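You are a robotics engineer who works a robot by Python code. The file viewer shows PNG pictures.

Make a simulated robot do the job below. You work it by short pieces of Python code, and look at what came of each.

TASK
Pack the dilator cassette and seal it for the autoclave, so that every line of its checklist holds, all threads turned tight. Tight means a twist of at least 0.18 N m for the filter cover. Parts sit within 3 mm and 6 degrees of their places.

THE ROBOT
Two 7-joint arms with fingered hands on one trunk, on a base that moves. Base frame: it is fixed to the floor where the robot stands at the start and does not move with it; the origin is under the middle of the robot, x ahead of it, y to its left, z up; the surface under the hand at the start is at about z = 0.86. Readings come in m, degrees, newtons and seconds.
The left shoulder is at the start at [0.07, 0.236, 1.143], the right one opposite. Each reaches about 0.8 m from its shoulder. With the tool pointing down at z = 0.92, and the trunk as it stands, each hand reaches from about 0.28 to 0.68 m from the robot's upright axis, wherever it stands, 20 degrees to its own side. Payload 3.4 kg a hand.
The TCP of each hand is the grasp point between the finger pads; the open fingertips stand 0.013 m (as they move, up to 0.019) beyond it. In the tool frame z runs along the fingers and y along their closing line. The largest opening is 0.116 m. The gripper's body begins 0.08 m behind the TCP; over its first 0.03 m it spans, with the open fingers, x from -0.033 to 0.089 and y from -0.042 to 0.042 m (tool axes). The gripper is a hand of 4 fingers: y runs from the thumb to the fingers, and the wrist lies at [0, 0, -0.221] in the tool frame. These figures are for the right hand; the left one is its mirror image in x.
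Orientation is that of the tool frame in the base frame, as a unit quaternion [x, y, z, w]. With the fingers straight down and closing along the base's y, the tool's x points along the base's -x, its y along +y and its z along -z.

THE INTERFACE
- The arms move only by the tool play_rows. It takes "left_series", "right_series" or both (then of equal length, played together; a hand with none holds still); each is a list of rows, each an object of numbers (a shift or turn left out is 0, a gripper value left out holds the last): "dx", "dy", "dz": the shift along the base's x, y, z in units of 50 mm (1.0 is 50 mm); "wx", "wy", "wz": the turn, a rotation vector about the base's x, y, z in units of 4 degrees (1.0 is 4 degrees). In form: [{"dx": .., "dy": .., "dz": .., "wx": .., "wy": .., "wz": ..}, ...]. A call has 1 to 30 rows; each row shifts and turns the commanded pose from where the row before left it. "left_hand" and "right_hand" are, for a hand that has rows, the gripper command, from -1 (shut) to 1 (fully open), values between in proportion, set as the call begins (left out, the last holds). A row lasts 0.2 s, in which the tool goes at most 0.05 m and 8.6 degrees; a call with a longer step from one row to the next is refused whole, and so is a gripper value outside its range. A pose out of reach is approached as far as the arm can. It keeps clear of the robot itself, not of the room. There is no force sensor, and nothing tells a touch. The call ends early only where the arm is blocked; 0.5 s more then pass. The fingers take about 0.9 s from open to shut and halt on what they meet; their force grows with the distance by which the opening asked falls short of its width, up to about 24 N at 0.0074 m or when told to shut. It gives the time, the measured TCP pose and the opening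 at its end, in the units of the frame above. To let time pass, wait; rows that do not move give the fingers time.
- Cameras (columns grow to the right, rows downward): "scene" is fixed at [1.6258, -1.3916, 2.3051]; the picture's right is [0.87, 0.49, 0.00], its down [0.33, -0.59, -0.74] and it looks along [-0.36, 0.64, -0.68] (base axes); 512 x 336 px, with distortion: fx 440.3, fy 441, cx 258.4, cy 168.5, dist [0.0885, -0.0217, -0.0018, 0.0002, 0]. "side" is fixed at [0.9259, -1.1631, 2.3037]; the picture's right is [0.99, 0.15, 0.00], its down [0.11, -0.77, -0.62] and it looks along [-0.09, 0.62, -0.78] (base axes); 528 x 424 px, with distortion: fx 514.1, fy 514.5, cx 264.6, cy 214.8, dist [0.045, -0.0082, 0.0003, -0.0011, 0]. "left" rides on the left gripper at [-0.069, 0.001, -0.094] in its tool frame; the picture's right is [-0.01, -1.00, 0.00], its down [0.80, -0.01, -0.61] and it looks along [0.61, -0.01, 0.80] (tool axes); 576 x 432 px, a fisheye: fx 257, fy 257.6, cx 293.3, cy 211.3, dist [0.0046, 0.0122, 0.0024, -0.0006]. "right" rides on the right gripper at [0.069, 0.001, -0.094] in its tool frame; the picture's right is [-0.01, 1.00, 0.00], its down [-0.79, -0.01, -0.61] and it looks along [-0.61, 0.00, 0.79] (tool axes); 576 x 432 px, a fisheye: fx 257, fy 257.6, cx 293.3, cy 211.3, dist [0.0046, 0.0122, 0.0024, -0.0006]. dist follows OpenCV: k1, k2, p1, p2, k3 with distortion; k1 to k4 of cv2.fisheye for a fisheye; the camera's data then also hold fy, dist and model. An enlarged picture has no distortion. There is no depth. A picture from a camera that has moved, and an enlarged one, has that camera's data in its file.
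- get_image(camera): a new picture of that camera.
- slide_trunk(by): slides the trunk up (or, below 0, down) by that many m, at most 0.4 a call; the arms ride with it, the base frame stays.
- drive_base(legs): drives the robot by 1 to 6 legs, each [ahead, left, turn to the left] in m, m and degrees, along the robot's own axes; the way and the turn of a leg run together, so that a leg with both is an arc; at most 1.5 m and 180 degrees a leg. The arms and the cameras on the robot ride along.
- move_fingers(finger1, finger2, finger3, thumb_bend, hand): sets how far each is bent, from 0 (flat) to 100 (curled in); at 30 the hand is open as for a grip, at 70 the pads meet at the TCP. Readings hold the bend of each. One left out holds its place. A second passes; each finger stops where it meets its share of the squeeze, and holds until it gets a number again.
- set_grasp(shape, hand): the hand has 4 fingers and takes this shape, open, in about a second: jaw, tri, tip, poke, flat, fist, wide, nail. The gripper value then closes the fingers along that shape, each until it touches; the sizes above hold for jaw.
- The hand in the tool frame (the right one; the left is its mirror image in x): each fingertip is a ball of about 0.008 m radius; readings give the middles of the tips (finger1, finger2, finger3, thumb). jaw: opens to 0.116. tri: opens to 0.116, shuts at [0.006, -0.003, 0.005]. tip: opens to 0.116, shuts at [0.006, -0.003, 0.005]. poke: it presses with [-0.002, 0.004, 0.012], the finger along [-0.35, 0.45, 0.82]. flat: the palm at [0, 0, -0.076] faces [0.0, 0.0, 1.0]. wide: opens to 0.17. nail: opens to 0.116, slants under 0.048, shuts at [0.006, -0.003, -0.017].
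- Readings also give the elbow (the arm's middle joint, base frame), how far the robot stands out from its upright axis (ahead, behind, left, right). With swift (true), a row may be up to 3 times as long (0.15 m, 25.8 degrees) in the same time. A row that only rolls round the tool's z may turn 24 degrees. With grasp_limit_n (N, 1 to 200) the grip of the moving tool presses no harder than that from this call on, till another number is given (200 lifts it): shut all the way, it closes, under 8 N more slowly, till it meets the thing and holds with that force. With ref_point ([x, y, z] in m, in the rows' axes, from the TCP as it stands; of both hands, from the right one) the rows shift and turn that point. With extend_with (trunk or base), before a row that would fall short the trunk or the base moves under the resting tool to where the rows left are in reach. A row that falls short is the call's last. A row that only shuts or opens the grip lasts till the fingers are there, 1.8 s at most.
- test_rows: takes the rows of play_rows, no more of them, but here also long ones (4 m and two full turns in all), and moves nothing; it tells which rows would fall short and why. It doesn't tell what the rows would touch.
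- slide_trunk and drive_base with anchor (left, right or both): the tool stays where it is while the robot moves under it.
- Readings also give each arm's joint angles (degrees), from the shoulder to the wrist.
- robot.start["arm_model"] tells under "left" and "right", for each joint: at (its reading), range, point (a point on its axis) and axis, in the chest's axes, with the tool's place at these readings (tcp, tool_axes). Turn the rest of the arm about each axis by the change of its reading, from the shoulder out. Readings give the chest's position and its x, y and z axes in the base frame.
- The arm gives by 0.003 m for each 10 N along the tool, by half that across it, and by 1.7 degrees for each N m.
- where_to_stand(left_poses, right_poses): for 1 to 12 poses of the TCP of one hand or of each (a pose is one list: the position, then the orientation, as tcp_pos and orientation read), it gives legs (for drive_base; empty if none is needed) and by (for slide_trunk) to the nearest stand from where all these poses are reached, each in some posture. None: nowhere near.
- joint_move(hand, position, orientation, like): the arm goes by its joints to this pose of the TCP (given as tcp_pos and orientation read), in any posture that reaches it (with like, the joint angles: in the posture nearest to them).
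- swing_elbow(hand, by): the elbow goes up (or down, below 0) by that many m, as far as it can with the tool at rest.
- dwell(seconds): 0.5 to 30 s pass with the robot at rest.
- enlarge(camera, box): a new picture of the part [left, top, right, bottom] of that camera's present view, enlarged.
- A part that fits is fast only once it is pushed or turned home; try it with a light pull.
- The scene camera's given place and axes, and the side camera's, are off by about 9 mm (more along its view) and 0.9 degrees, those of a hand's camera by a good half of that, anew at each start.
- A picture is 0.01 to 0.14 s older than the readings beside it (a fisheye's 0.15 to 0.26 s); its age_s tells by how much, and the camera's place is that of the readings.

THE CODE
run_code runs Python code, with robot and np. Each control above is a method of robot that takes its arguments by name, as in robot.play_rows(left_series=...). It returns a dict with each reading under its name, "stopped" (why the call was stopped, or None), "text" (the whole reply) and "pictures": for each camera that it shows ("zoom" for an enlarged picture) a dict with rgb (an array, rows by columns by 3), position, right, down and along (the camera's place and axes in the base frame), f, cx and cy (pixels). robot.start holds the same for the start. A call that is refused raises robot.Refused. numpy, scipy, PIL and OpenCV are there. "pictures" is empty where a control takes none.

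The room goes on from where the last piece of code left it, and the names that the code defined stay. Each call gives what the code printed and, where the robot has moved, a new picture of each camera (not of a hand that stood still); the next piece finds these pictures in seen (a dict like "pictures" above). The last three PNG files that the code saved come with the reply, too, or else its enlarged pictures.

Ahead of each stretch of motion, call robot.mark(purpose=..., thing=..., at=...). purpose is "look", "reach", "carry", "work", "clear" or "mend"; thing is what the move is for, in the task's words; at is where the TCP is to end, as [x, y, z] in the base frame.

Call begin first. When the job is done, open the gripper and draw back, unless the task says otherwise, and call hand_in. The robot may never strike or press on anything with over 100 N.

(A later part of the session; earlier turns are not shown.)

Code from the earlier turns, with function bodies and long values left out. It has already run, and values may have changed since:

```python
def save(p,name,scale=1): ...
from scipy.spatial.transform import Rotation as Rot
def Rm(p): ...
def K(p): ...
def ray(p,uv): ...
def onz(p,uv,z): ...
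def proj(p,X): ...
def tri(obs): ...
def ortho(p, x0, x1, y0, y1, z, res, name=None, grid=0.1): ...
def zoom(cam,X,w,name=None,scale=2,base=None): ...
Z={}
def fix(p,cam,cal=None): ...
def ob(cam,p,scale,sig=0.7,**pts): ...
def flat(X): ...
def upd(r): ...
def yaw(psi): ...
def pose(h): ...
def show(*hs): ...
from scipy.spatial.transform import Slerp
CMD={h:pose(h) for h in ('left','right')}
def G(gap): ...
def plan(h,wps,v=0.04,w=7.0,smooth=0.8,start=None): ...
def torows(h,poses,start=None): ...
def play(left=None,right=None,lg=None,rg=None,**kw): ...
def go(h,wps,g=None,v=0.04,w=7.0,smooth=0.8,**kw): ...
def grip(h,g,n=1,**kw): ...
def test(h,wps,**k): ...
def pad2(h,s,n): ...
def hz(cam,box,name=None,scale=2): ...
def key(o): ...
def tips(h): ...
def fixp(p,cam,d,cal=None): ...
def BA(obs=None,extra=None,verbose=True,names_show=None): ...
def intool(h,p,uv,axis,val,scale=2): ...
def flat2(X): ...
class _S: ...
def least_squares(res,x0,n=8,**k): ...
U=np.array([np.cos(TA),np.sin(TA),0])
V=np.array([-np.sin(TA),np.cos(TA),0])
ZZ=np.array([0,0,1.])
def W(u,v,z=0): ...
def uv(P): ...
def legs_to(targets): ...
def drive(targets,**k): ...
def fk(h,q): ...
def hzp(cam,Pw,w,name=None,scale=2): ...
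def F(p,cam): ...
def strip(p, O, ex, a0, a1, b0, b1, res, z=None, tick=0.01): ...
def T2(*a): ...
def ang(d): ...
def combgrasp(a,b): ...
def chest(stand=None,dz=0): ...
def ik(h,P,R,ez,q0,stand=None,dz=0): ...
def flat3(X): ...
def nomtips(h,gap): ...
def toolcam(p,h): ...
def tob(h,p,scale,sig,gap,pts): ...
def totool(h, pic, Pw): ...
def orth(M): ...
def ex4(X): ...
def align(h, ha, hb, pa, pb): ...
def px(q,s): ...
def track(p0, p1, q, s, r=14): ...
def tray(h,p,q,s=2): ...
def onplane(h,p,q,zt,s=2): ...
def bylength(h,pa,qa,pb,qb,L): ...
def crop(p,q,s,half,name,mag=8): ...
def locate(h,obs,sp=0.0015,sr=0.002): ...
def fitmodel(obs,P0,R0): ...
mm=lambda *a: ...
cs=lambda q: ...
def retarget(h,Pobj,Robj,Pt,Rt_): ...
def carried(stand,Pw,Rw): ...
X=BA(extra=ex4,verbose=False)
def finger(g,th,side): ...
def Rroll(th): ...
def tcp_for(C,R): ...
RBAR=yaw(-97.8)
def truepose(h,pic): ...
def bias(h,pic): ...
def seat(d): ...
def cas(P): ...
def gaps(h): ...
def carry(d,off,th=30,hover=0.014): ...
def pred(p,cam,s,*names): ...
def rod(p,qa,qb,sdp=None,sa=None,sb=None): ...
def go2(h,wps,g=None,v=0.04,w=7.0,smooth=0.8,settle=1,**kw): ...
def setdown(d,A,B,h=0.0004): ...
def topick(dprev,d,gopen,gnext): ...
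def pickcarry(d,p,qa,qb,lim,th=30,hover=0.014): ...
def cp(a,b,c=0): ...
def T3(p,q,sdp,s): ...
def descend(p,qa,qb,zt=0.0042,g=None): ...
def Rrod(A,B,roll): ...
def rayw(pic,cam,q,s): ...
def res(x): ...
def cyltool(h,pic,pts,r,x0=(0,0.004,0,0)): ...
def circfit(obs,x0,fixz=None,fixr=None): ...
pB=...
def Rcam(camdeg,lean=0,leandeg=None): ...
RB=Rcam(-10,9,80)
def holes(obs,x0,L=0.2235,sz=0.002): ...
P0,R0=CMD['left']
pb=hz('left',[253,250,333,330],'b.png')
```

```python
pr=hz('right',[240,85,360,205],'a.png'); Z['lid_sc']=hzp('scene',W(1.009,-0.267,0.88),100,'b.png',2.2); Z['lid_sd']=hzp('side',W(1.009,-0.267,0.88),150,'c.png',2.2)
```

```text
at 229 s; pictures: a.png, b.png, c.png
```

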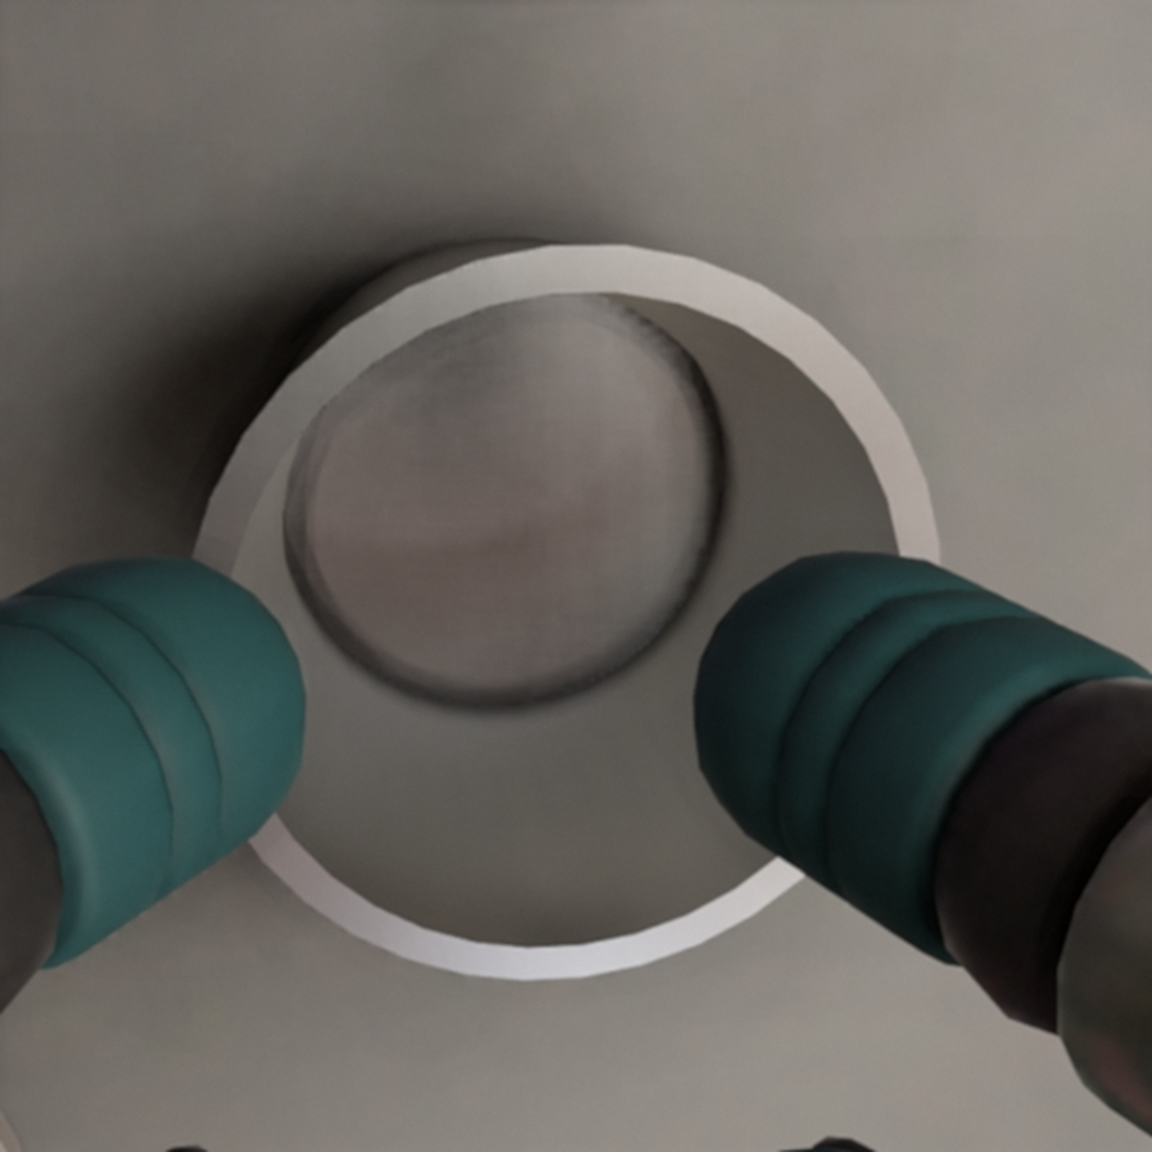

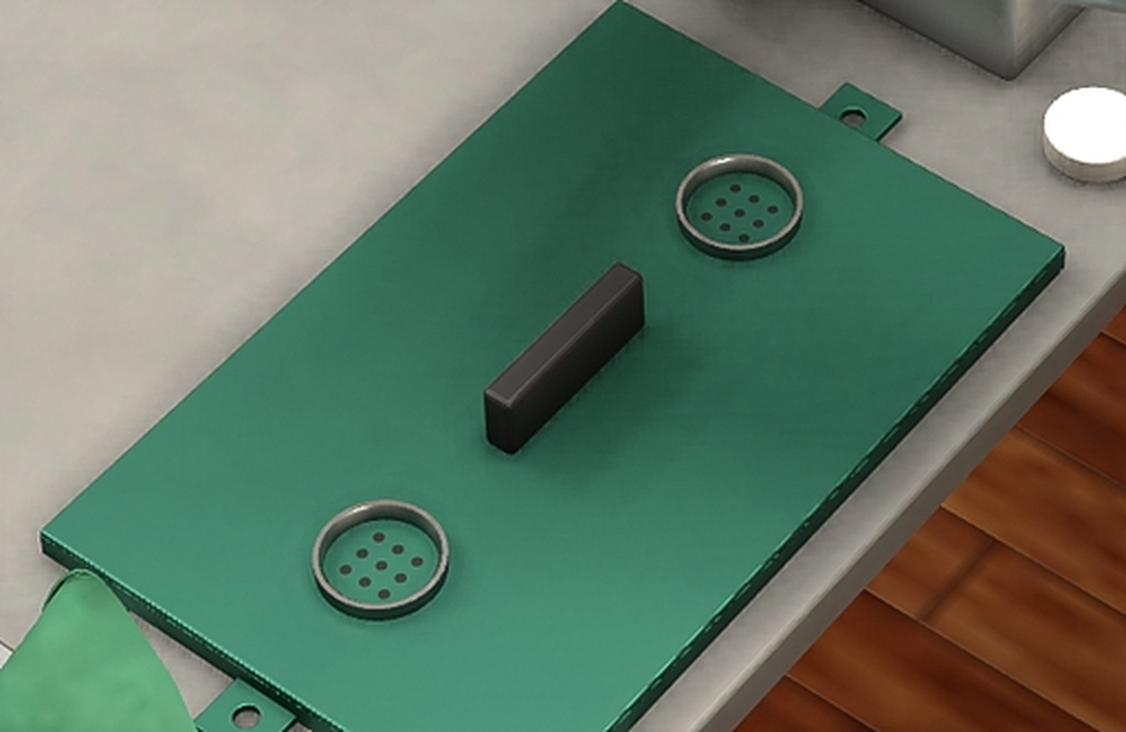

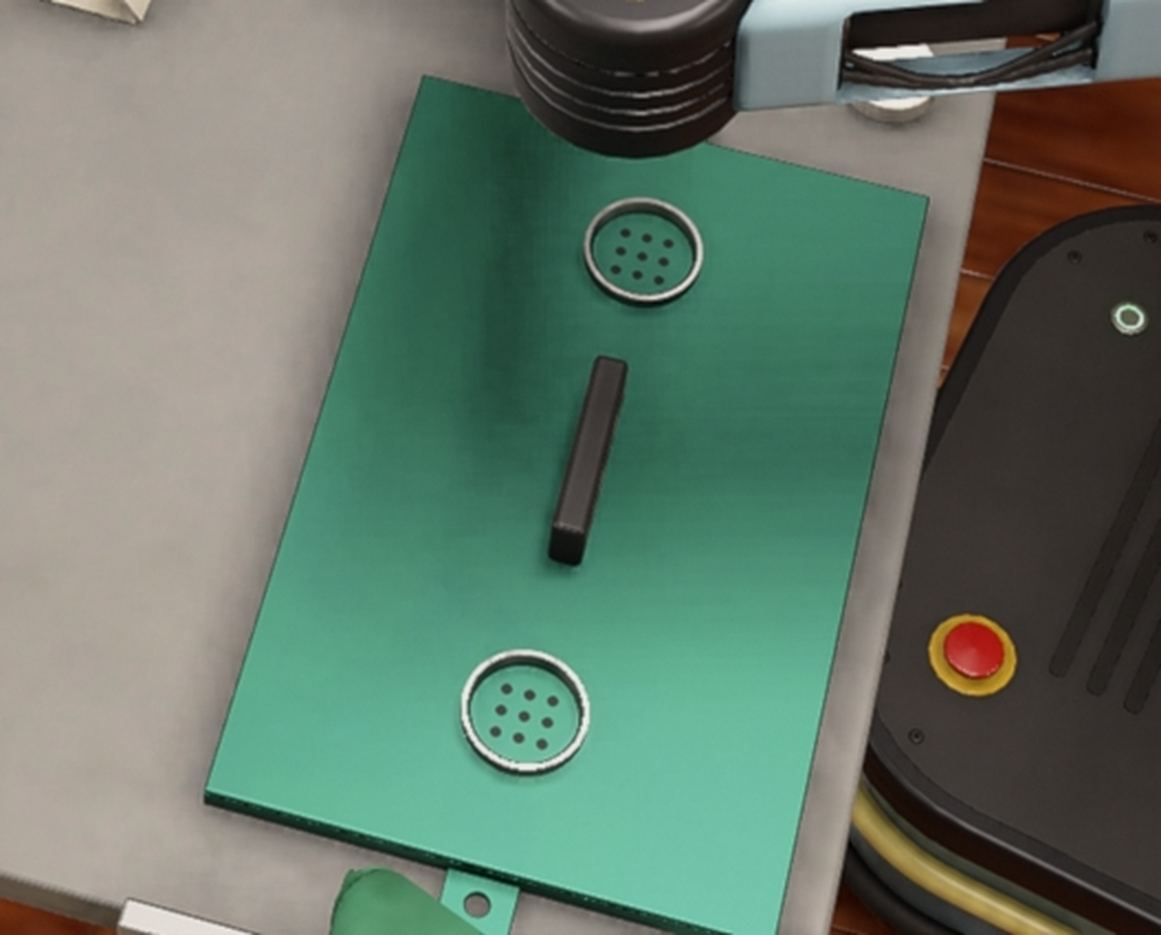

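```python
def t2(qsc,qsd,sc=None,sd=None):
    sc=sc or Z['lid_sc']; sd=sd or Z['lid_sd']
    def res(x): return np.r_[proj(F(sc,'scene'),x)[0]-px(qsc,2.2),proj(F(sd,'side'),x)[0]-px(qsd,2.2)]
    x=least_squares(res,W(1,-0.2,0.87)).x; print(uv(x).round(4),res(x).round(1)); return x
LID={}
for k,a,b in [('c_mm',(40,532),(206,791)),('c_mp',(619,0),(424,75)),('c_pp',(1064,245),(929,198)),('fB',(739,213),(642,256)),('fA',(381,565),(524,716)),('eA',(246,716),(477,904)),('hA',(499,399),(569,528)),('hB',(629,268),(612,360))]:
    print(k,end=' '); LID[k]=t2(a,b)
LID['eB']=onz(F(Z['lid_sc'],'scene'),px((853,117),2.2),LID['eA'][2]); print('eB',uv(LID['eB']))
pB2=circfit([(pr,'right',2,[(195,550),(245,432),(335,334),(470,263),(550,245),(625,245),(760,287),(865,378),(925,490),(940,555),(800,877),(715,934),(620,971),(530,980),(440,968),(330,922),(252,845)])],np.r_[pB[:2],0.896,0.0285],fixr=0.0285)
print(uv(pB[:3]))
```

```text
c_mm [ 0.9009 -0.434   0.8741] [ 0. -0. -0.  0.]
c_mp [ 0.8998 -0.1     0.873 ] [ 0.2 -0.2 -0.1  0.2]
c_pp [ 1.1174 -0.1002  0.8748] [-0.2  0.3  0.2 -0.4]
fB [ 1.0084 -0.1614  0.8743] [ 0.1 -0.1 -0.1  0.1]
fA [ 1.0089 -0.3714  0.8745] [-0.   0.   0.  -0.1]
eA [ 1.0091 -0.4445  0.8652] [ 0. -0. -0.  0.]
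hA [ 1.0087 -0.3035  0.9012] [-0.  0.  0. -0.]
hB [ 1.0086 -0.2282  0.9036] [-0.2  0.3  0.1 -0.3]
eB [ 1.0084 -0.0885  0.8652]
centre [0.9683 0.7159 0.8959] dia 57.0 rms 0.11
[0.9673 0.7152 0.896 ]
at 229 s; pictures: none, as the robot has not moved
```

```python
P,R=CMD['left']; robot.mark(purpose='clear',thing='second black bar',at=[float(v_) for v_ in P+ZZ*0.05])
play(left=[CMD['left']],right=[CMD['right']],lg=G(0.026),rg=G(0.060)); gaps('left'); gaps('right')
LC=(LID['eA']+LID['eB'])/2; LC[2]=0.8743
RL=Rot.from_euler('z',ang(LID['eB']-LID['eA'])-ang(RBAR.apply([1,0,0])),degrees=True)*RBAR
TL=LC.copy(); TL[2]=0.893
up=-RB.apply([0,1,0])*np.sign(-RB.apply([0,1,0])[2]); 
TB=np.r_[pB2[:2],0.8855]+up*0.001-RB.apply([0,0,0.0045]); print(uv(TB),uv(up))
robot.mark(purpose='reach',thing='far pot',at=[float(v_) for v_ in TB])
wl=[(P+ZZ*0.03,None,0.025),(W(0.99,0.03,0.97),None),(TL+ZZ*0.075+V*0.04,RL),(TL+ZZ*0.03,None,0.025)]
r=test('left',wl)
sl=plan('left',wl); sr=plan('right',[(TB-RB.apply([0,0,0.028]),None,0.015),(TB,None,0.008)])
play(left=sl+[sl[-1]],right=sr); gaps('right')
pr=hz('right',[213,95,373,255],'a.png'); pw=hz('left',[0,100,130,300],'b.png'); sdp=hzp('side',TB,50,'c.png',2.2)
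```

```text
left at [ 0.9924 -0.0424  0.9158] err mm [-0.9 -1.4 -1.1] deg [-0.09 -0.08  0.08] gap 0.0271
  right at [1.0602 0.5876 0.9487] err mm [ 2.   1.4 -0.6] deg [ 0.05 -0.05 -0.31] gap 0.0588
gaps 25.2 26.4 mid 0.1 -0.4 z [4.6 4.5 3.7 3.8] [61.0, 61.0, 61.0, 61.0]
gaps 59.4 60.2 mid -0.9 0.3 z [5.6 5.2 4.  5.1] [50.0, 50.0, 50.0, 50.0]
[0.9683 0.7156 0.8901] [-0.1715 -0.9727  0.1564]
every row is in reach
left fingertips at the last pose, as now bent (base frame): [[0.981, -0.423, 0.919], [0.986, -0.385, 0.919], [0.944, -0.38, 0.919], [0.939, -0.418, 0.919]]
  left at [ 0.9644 -0.4007  0.9233] err mm [1.1 0.3 0.3] deg [-0.16  0.01 -0.02] gap 0.0271
  right at [1.0574 0.5781 0.8899] err mm [ 1.   0.5 -0.2] deg [ 0.05 -0.05 -0.31] gap 0.0591
gaps 59.4 60.2 mid -0.9 0.3 z [5.6 5.2 4.  5.1] [50.0, 50.0, 50.0, 50.0]
at 235 s; pictures: scene, right, left, side, a.png, b.png, c.png
```

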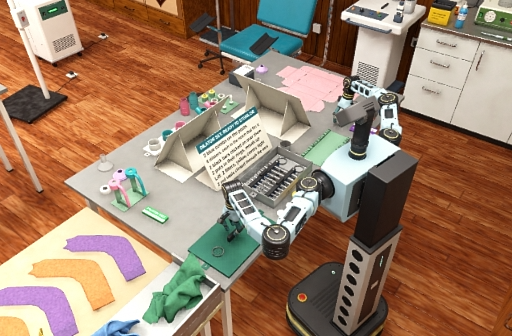

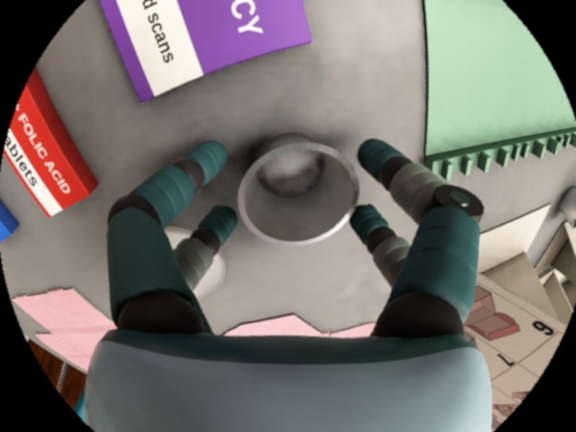

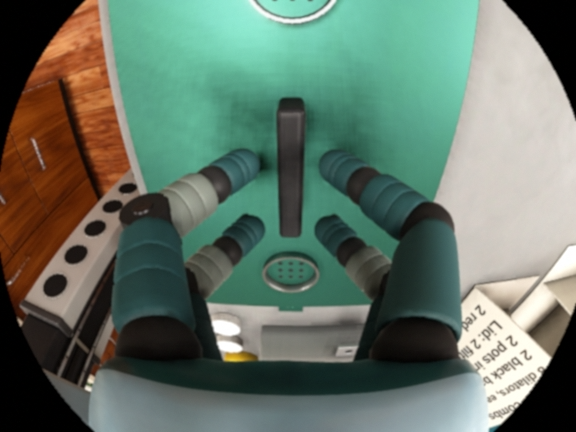

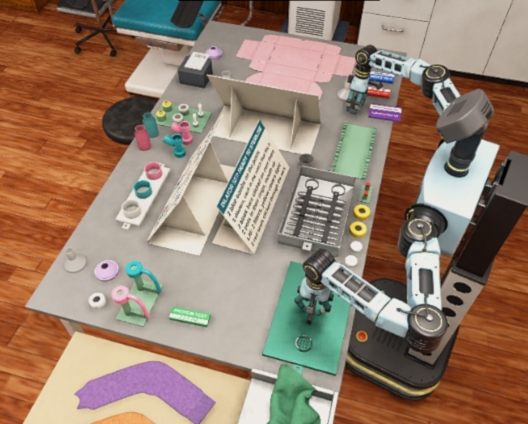

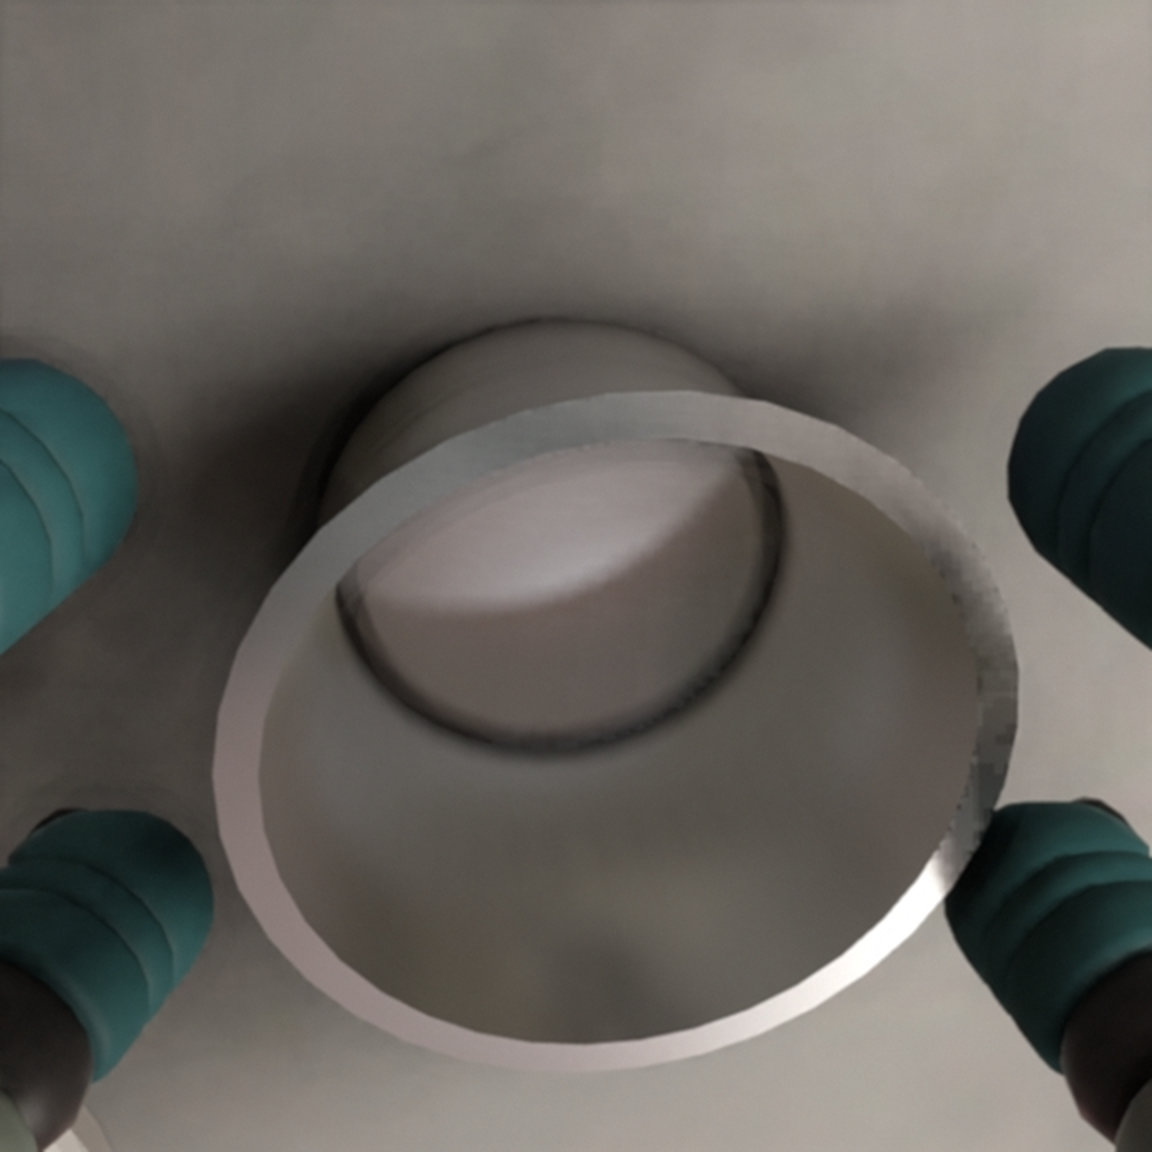

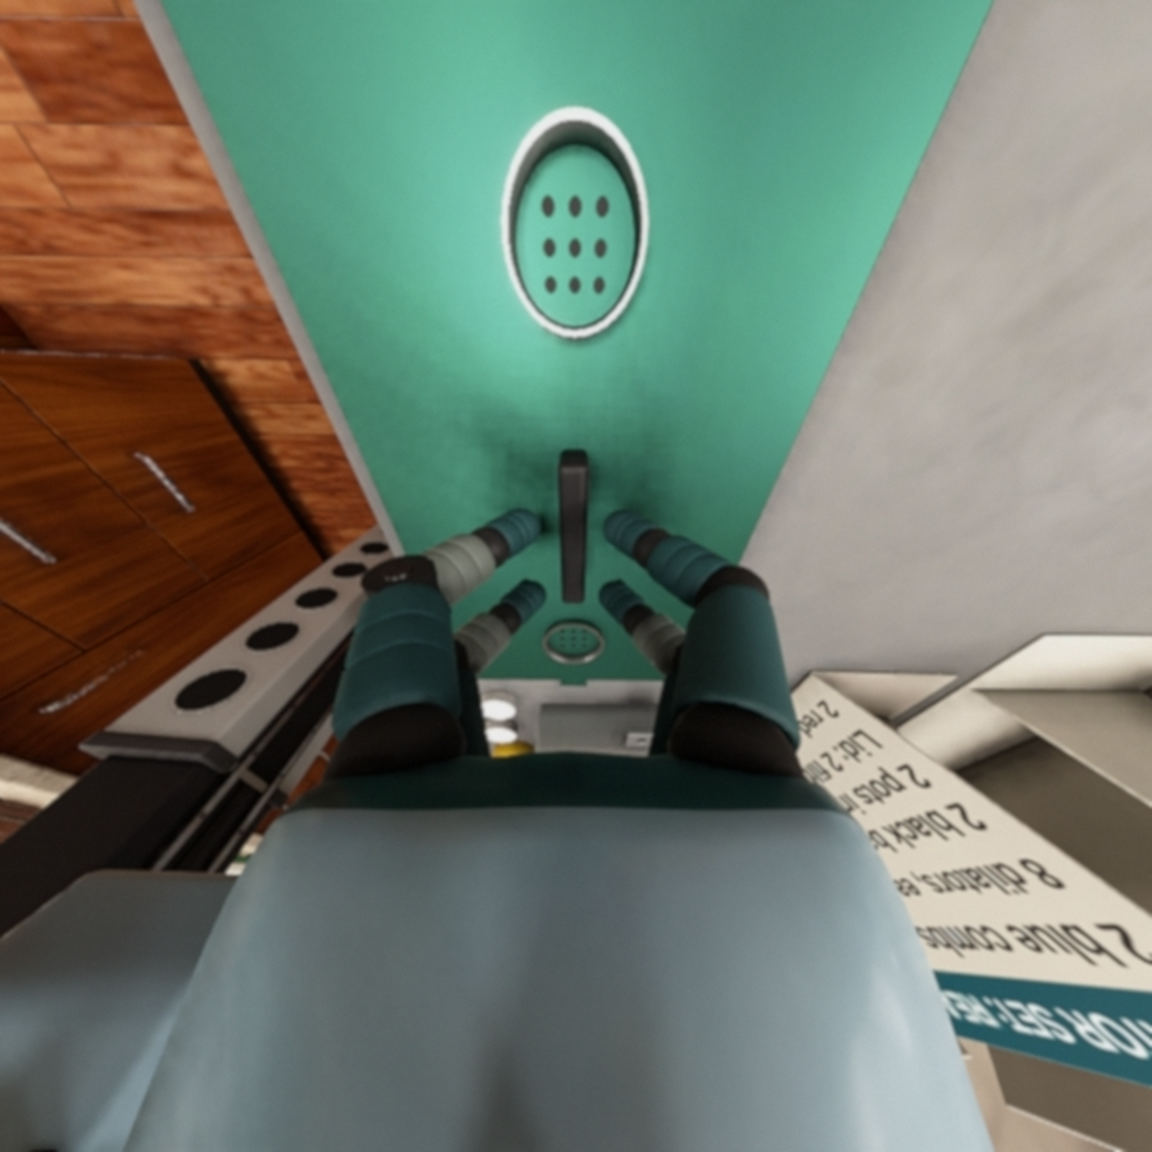

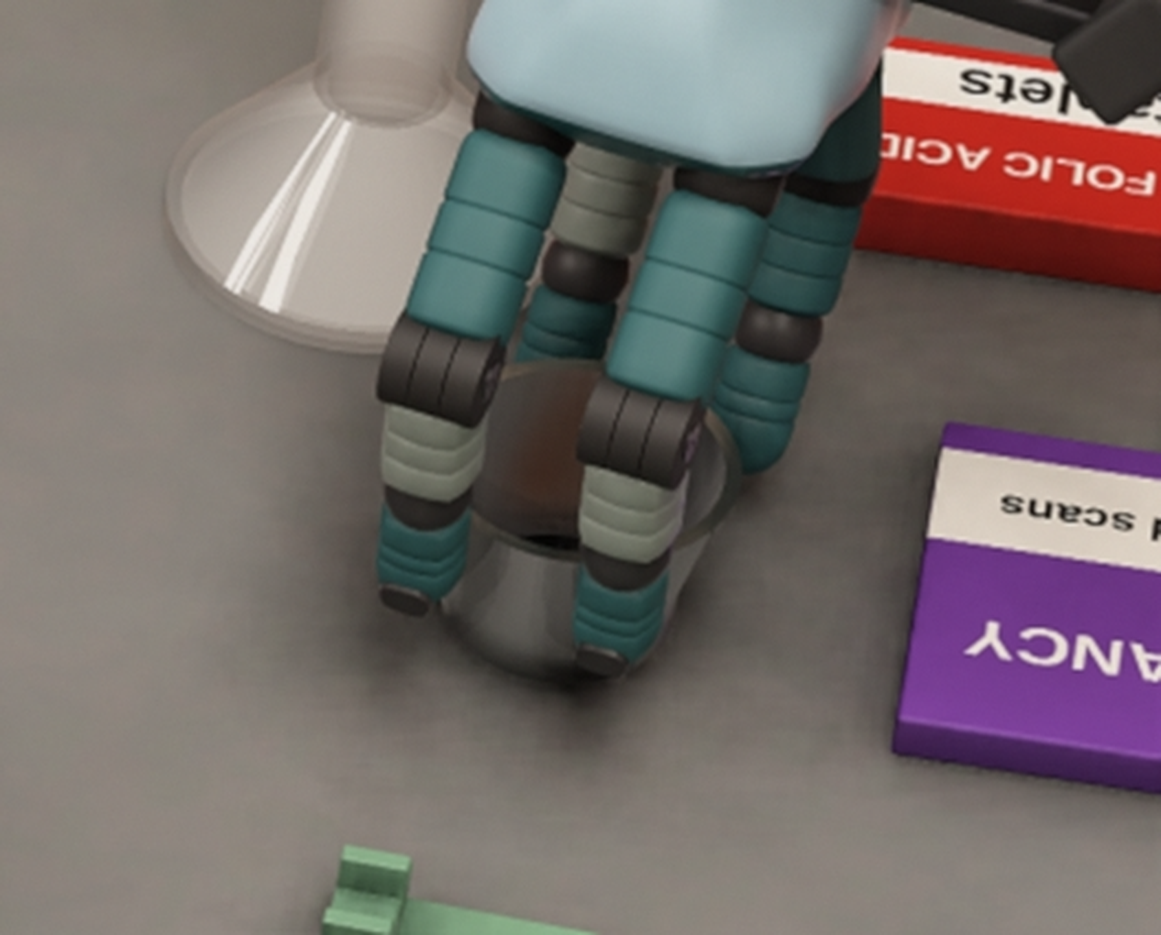

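```python
grip('right',-1,n=2,grasp_limit_n=9); gaps('right')
pr=hz('right',[213,95,373,255],'a.png'); sdp=hzp('side',TB,50,'c.png',2.2); pb=hz('left',[253,230,333,310],'b.png')
```

```text
right at [1.0586 0.5796 0.8898] err mm [ 2.2  2.  -0.3] deg [ 0.05 -0.05 -0.31] gap 0.032
gaps 27.9 29.2 mid -0.4 -0.3 z [3.6 3.7 3.9 4.5] [60.0, 60.0, 60.0, 59.0]
at 237 s; pictures: scene, right, side, a.png, c.png, b.png
```

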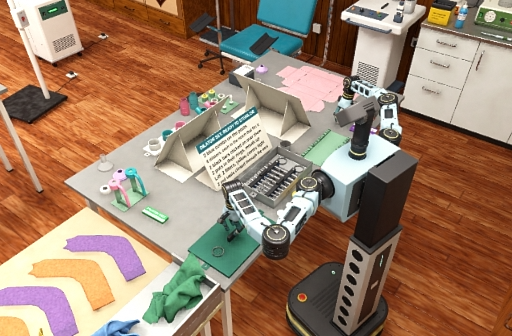

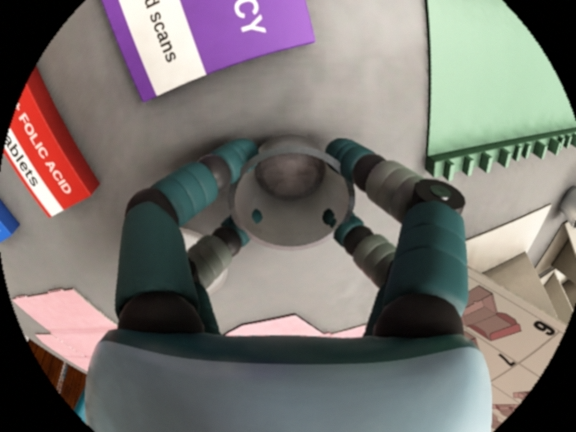

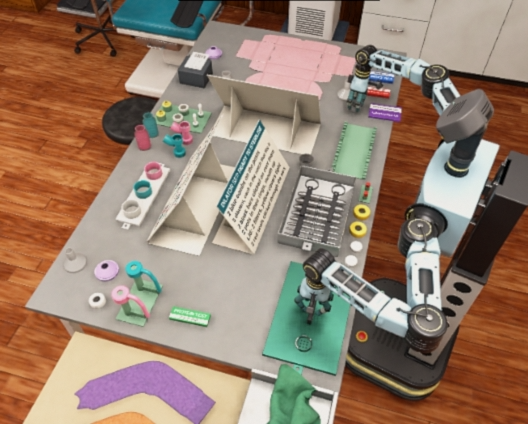

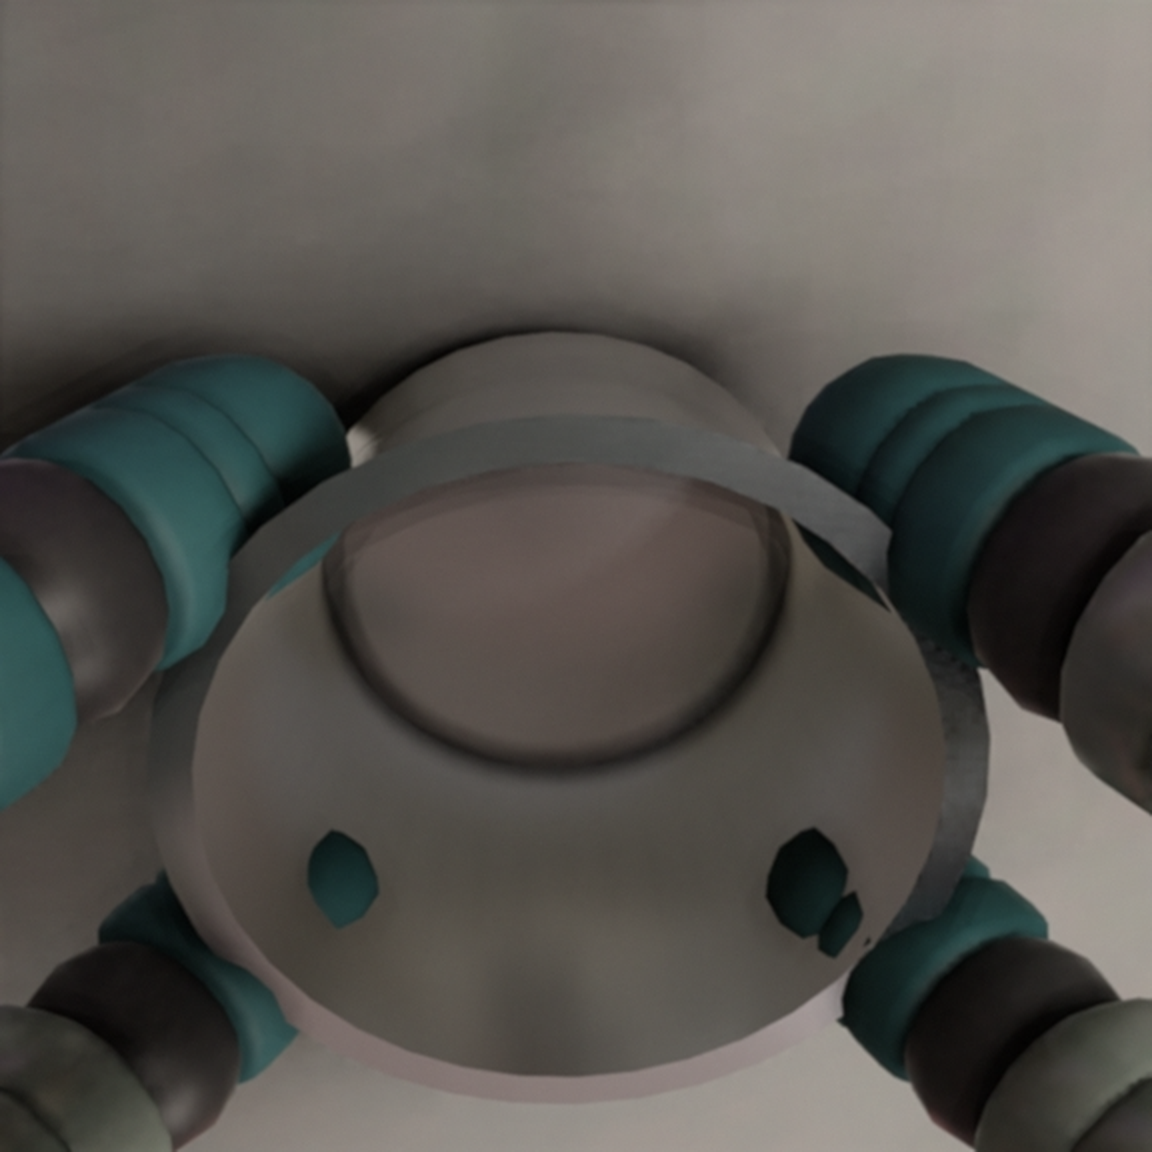

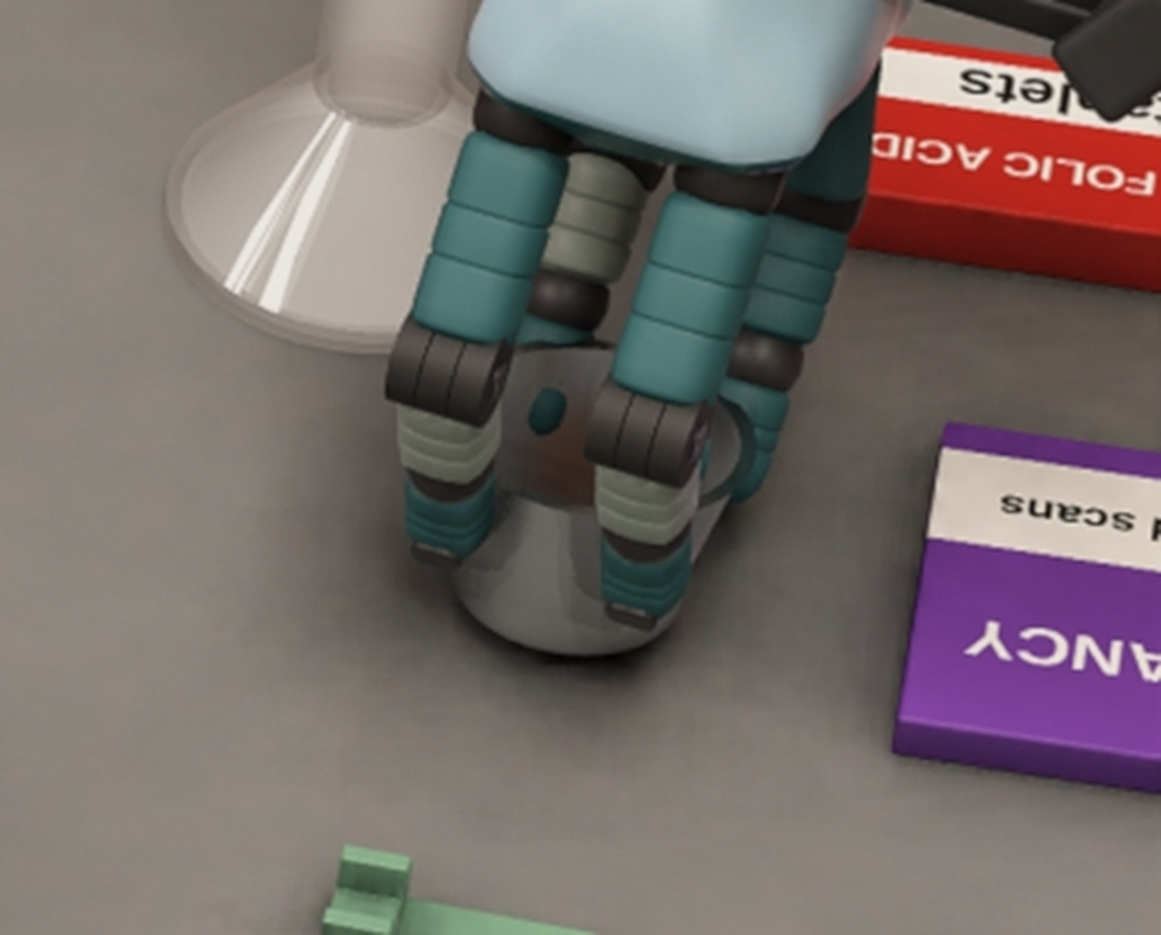

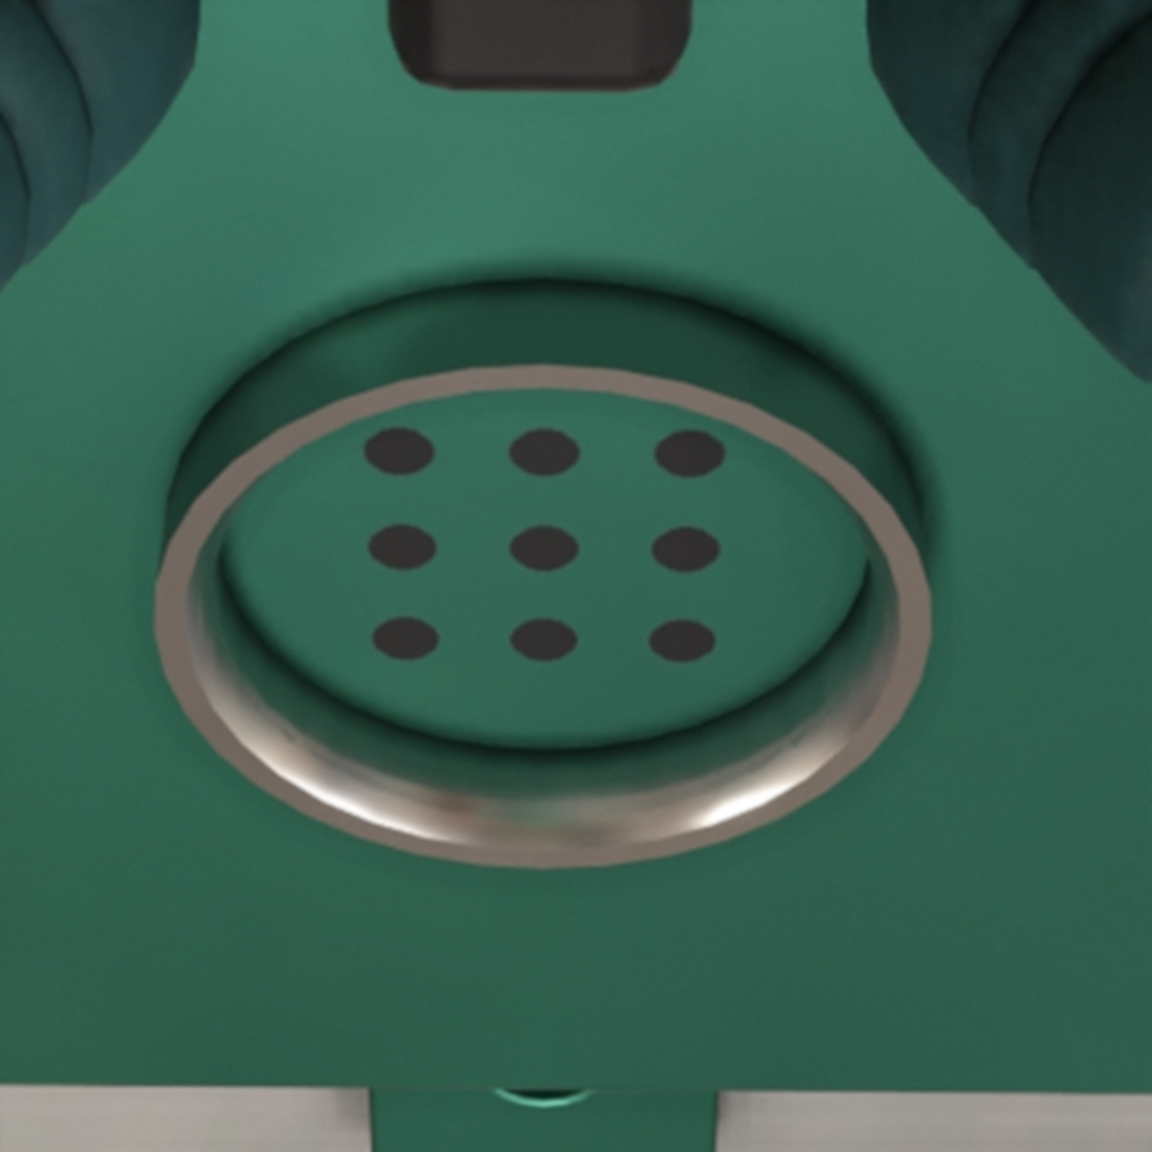

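```python
Z['portB_l']=pb; Z['lid_pw']=pw
def circ3(h,obs,x0,w=None):
    """circles on one axis, in the tool frame. obs: (pic,[px],radius,offset along the axis from the first, weight); x = centre(3), tilt(2)"""
    RY=[([tray(h,a,q) for q in qs],r,dz,wt) for a,qs,r,dz,wt in obs]
    def res(x):
        n=np.array([x[3],x[4],1.0]); n/=np.linalg.norm(n); out=[]
        for ry,r,dz,wt in RY:
            c=x[:3]+n*dz
            for o,d in ry: out.append(wt*1000*(np.linalg.norm(o+d*((c-o)@n)/(d@n)-c)-r))
        return np.r_[out,x[3:5]*(w or 0.0)]
    x=least_squares(res,np.array(x0,float)).x; n=np.array([x[3],x[4],1.0]); n/=np.linalg.norm(n)
    print('centre in tool',(x[:3]*1000).round(1),'tilt',np.degrees(x[3:5]).round(1),'rms',np.sqrt(np.mean(res(x)**2)).round(2)); return x[:3],n
rimB=[(350,468),(450,431),(570,416),(690,427),(790,460),(885,525),(975,670),(990,740),(975,850),(840,1025),(750,1072),(640,1100),(560,1104),(450,1092),(350,1060),(295,1030),(160,870),(146,780),(155,690),(235,555)]
c,n=circ3('right',[(pr,rimB,0.0285,0,1)],[0,0,-0.007,0,0])
c,n=circ3('right',[(pr,rimB,0.0285,0,1),(pr,[(360,425),(450,354),(555,332),(660,350),(740,405)],0.0222,0.034,0.5)],[0,0,-0.007,0,0])
```

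```text
centre in tool [-0.5 -0.3 -8.3] tilt [ 0.2 -1.9] rms 0.14
centre in tool [-1.1 -0.3 -7.3] tilt [-1.1 -1.9] rms 0.26
at 237 s; pictures: none, as the robot has not moved
```

```python
a,b=bylength('left',Z['lid_pw'],(575,247),Z['portB_l'],(544,548),0.210); m=(a+b)/2; print('lid in left tool',a,b)
Pl,Rl=CMD['left']; Tl=Pl+Rl.apply([m[0],m[1],m[2]-0.0187]); print(uv(Tl))
baseB=np.array([-0.0006,-0.0014,0.026])
Rp=Rcam(90,5,180); Hb=X['ring2'].copy(); Hb[2]=0.8805
T=Hb-Rp.apply(baseB)-V*0.002-U*0.0005
robot.mark(purpose='carry',thing='far pot',at=[float(v_) for v_ in T-ZZ*0.014])
P,R=CMD['right']; Rh=Slerp([0,1],Rot.concatenate([R,Rp]))(0.12)
wr=[(P+ZZ*0.035,None,0.025),(W(0.975,0.66,0.975),Rh),(W(0.987,0.275,0.985),Rp),(T+ZZ*0.045,None,0.03),(T,None,0.018)]
r=test('right',wr)
sr=plan('right',wr); sl=plan('left',[(Tl,None,0.008)]); print(len(sr))
play(left=sl,right=sr+[sr[-1]]); gaps('right')
pr=hz('right',[193,60,393,260],'a.png'); sdp=hzp('side',X['ring2'],50,'b.png',2.2); sc=hzp('scene',X['ring2'],45,'c.png',2.2)
```

```text
lid in left tool [-0.1055  0.      0.0481] [ 0.1045 -0.      0.0481]
[ 1.0088 -0.267   0.8936]
every row is in reach
right fingertips at the last pose, as now bent (base frame): [[1.041, 0.133, 0.904], [1.036, 0.095, 0.904], [0.991, 0.101, 0.9], [0.997, 0.138, 0.9]]
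22
  left at [ 0.9614 -0.4006  0.8931] err mm [-1.8  0.9 -0.5] deg [-0.09 -0.08 -0.02] gap 0.0271
  right at [1.0157 0.1158 0.9057] err mm [ 1.2  0.1 -0.8] deg [ 0.08 -0.13  0.09] gap 0.0315
gaps 27.9 28.6 mid -0.4 0.0 z [3.6 3.7 3.5 4.5] [61.0, 60.0, 60.0, 60.0]
at 242 s; pictures: scene, right, left, side, a.png, b.png, c.png
```

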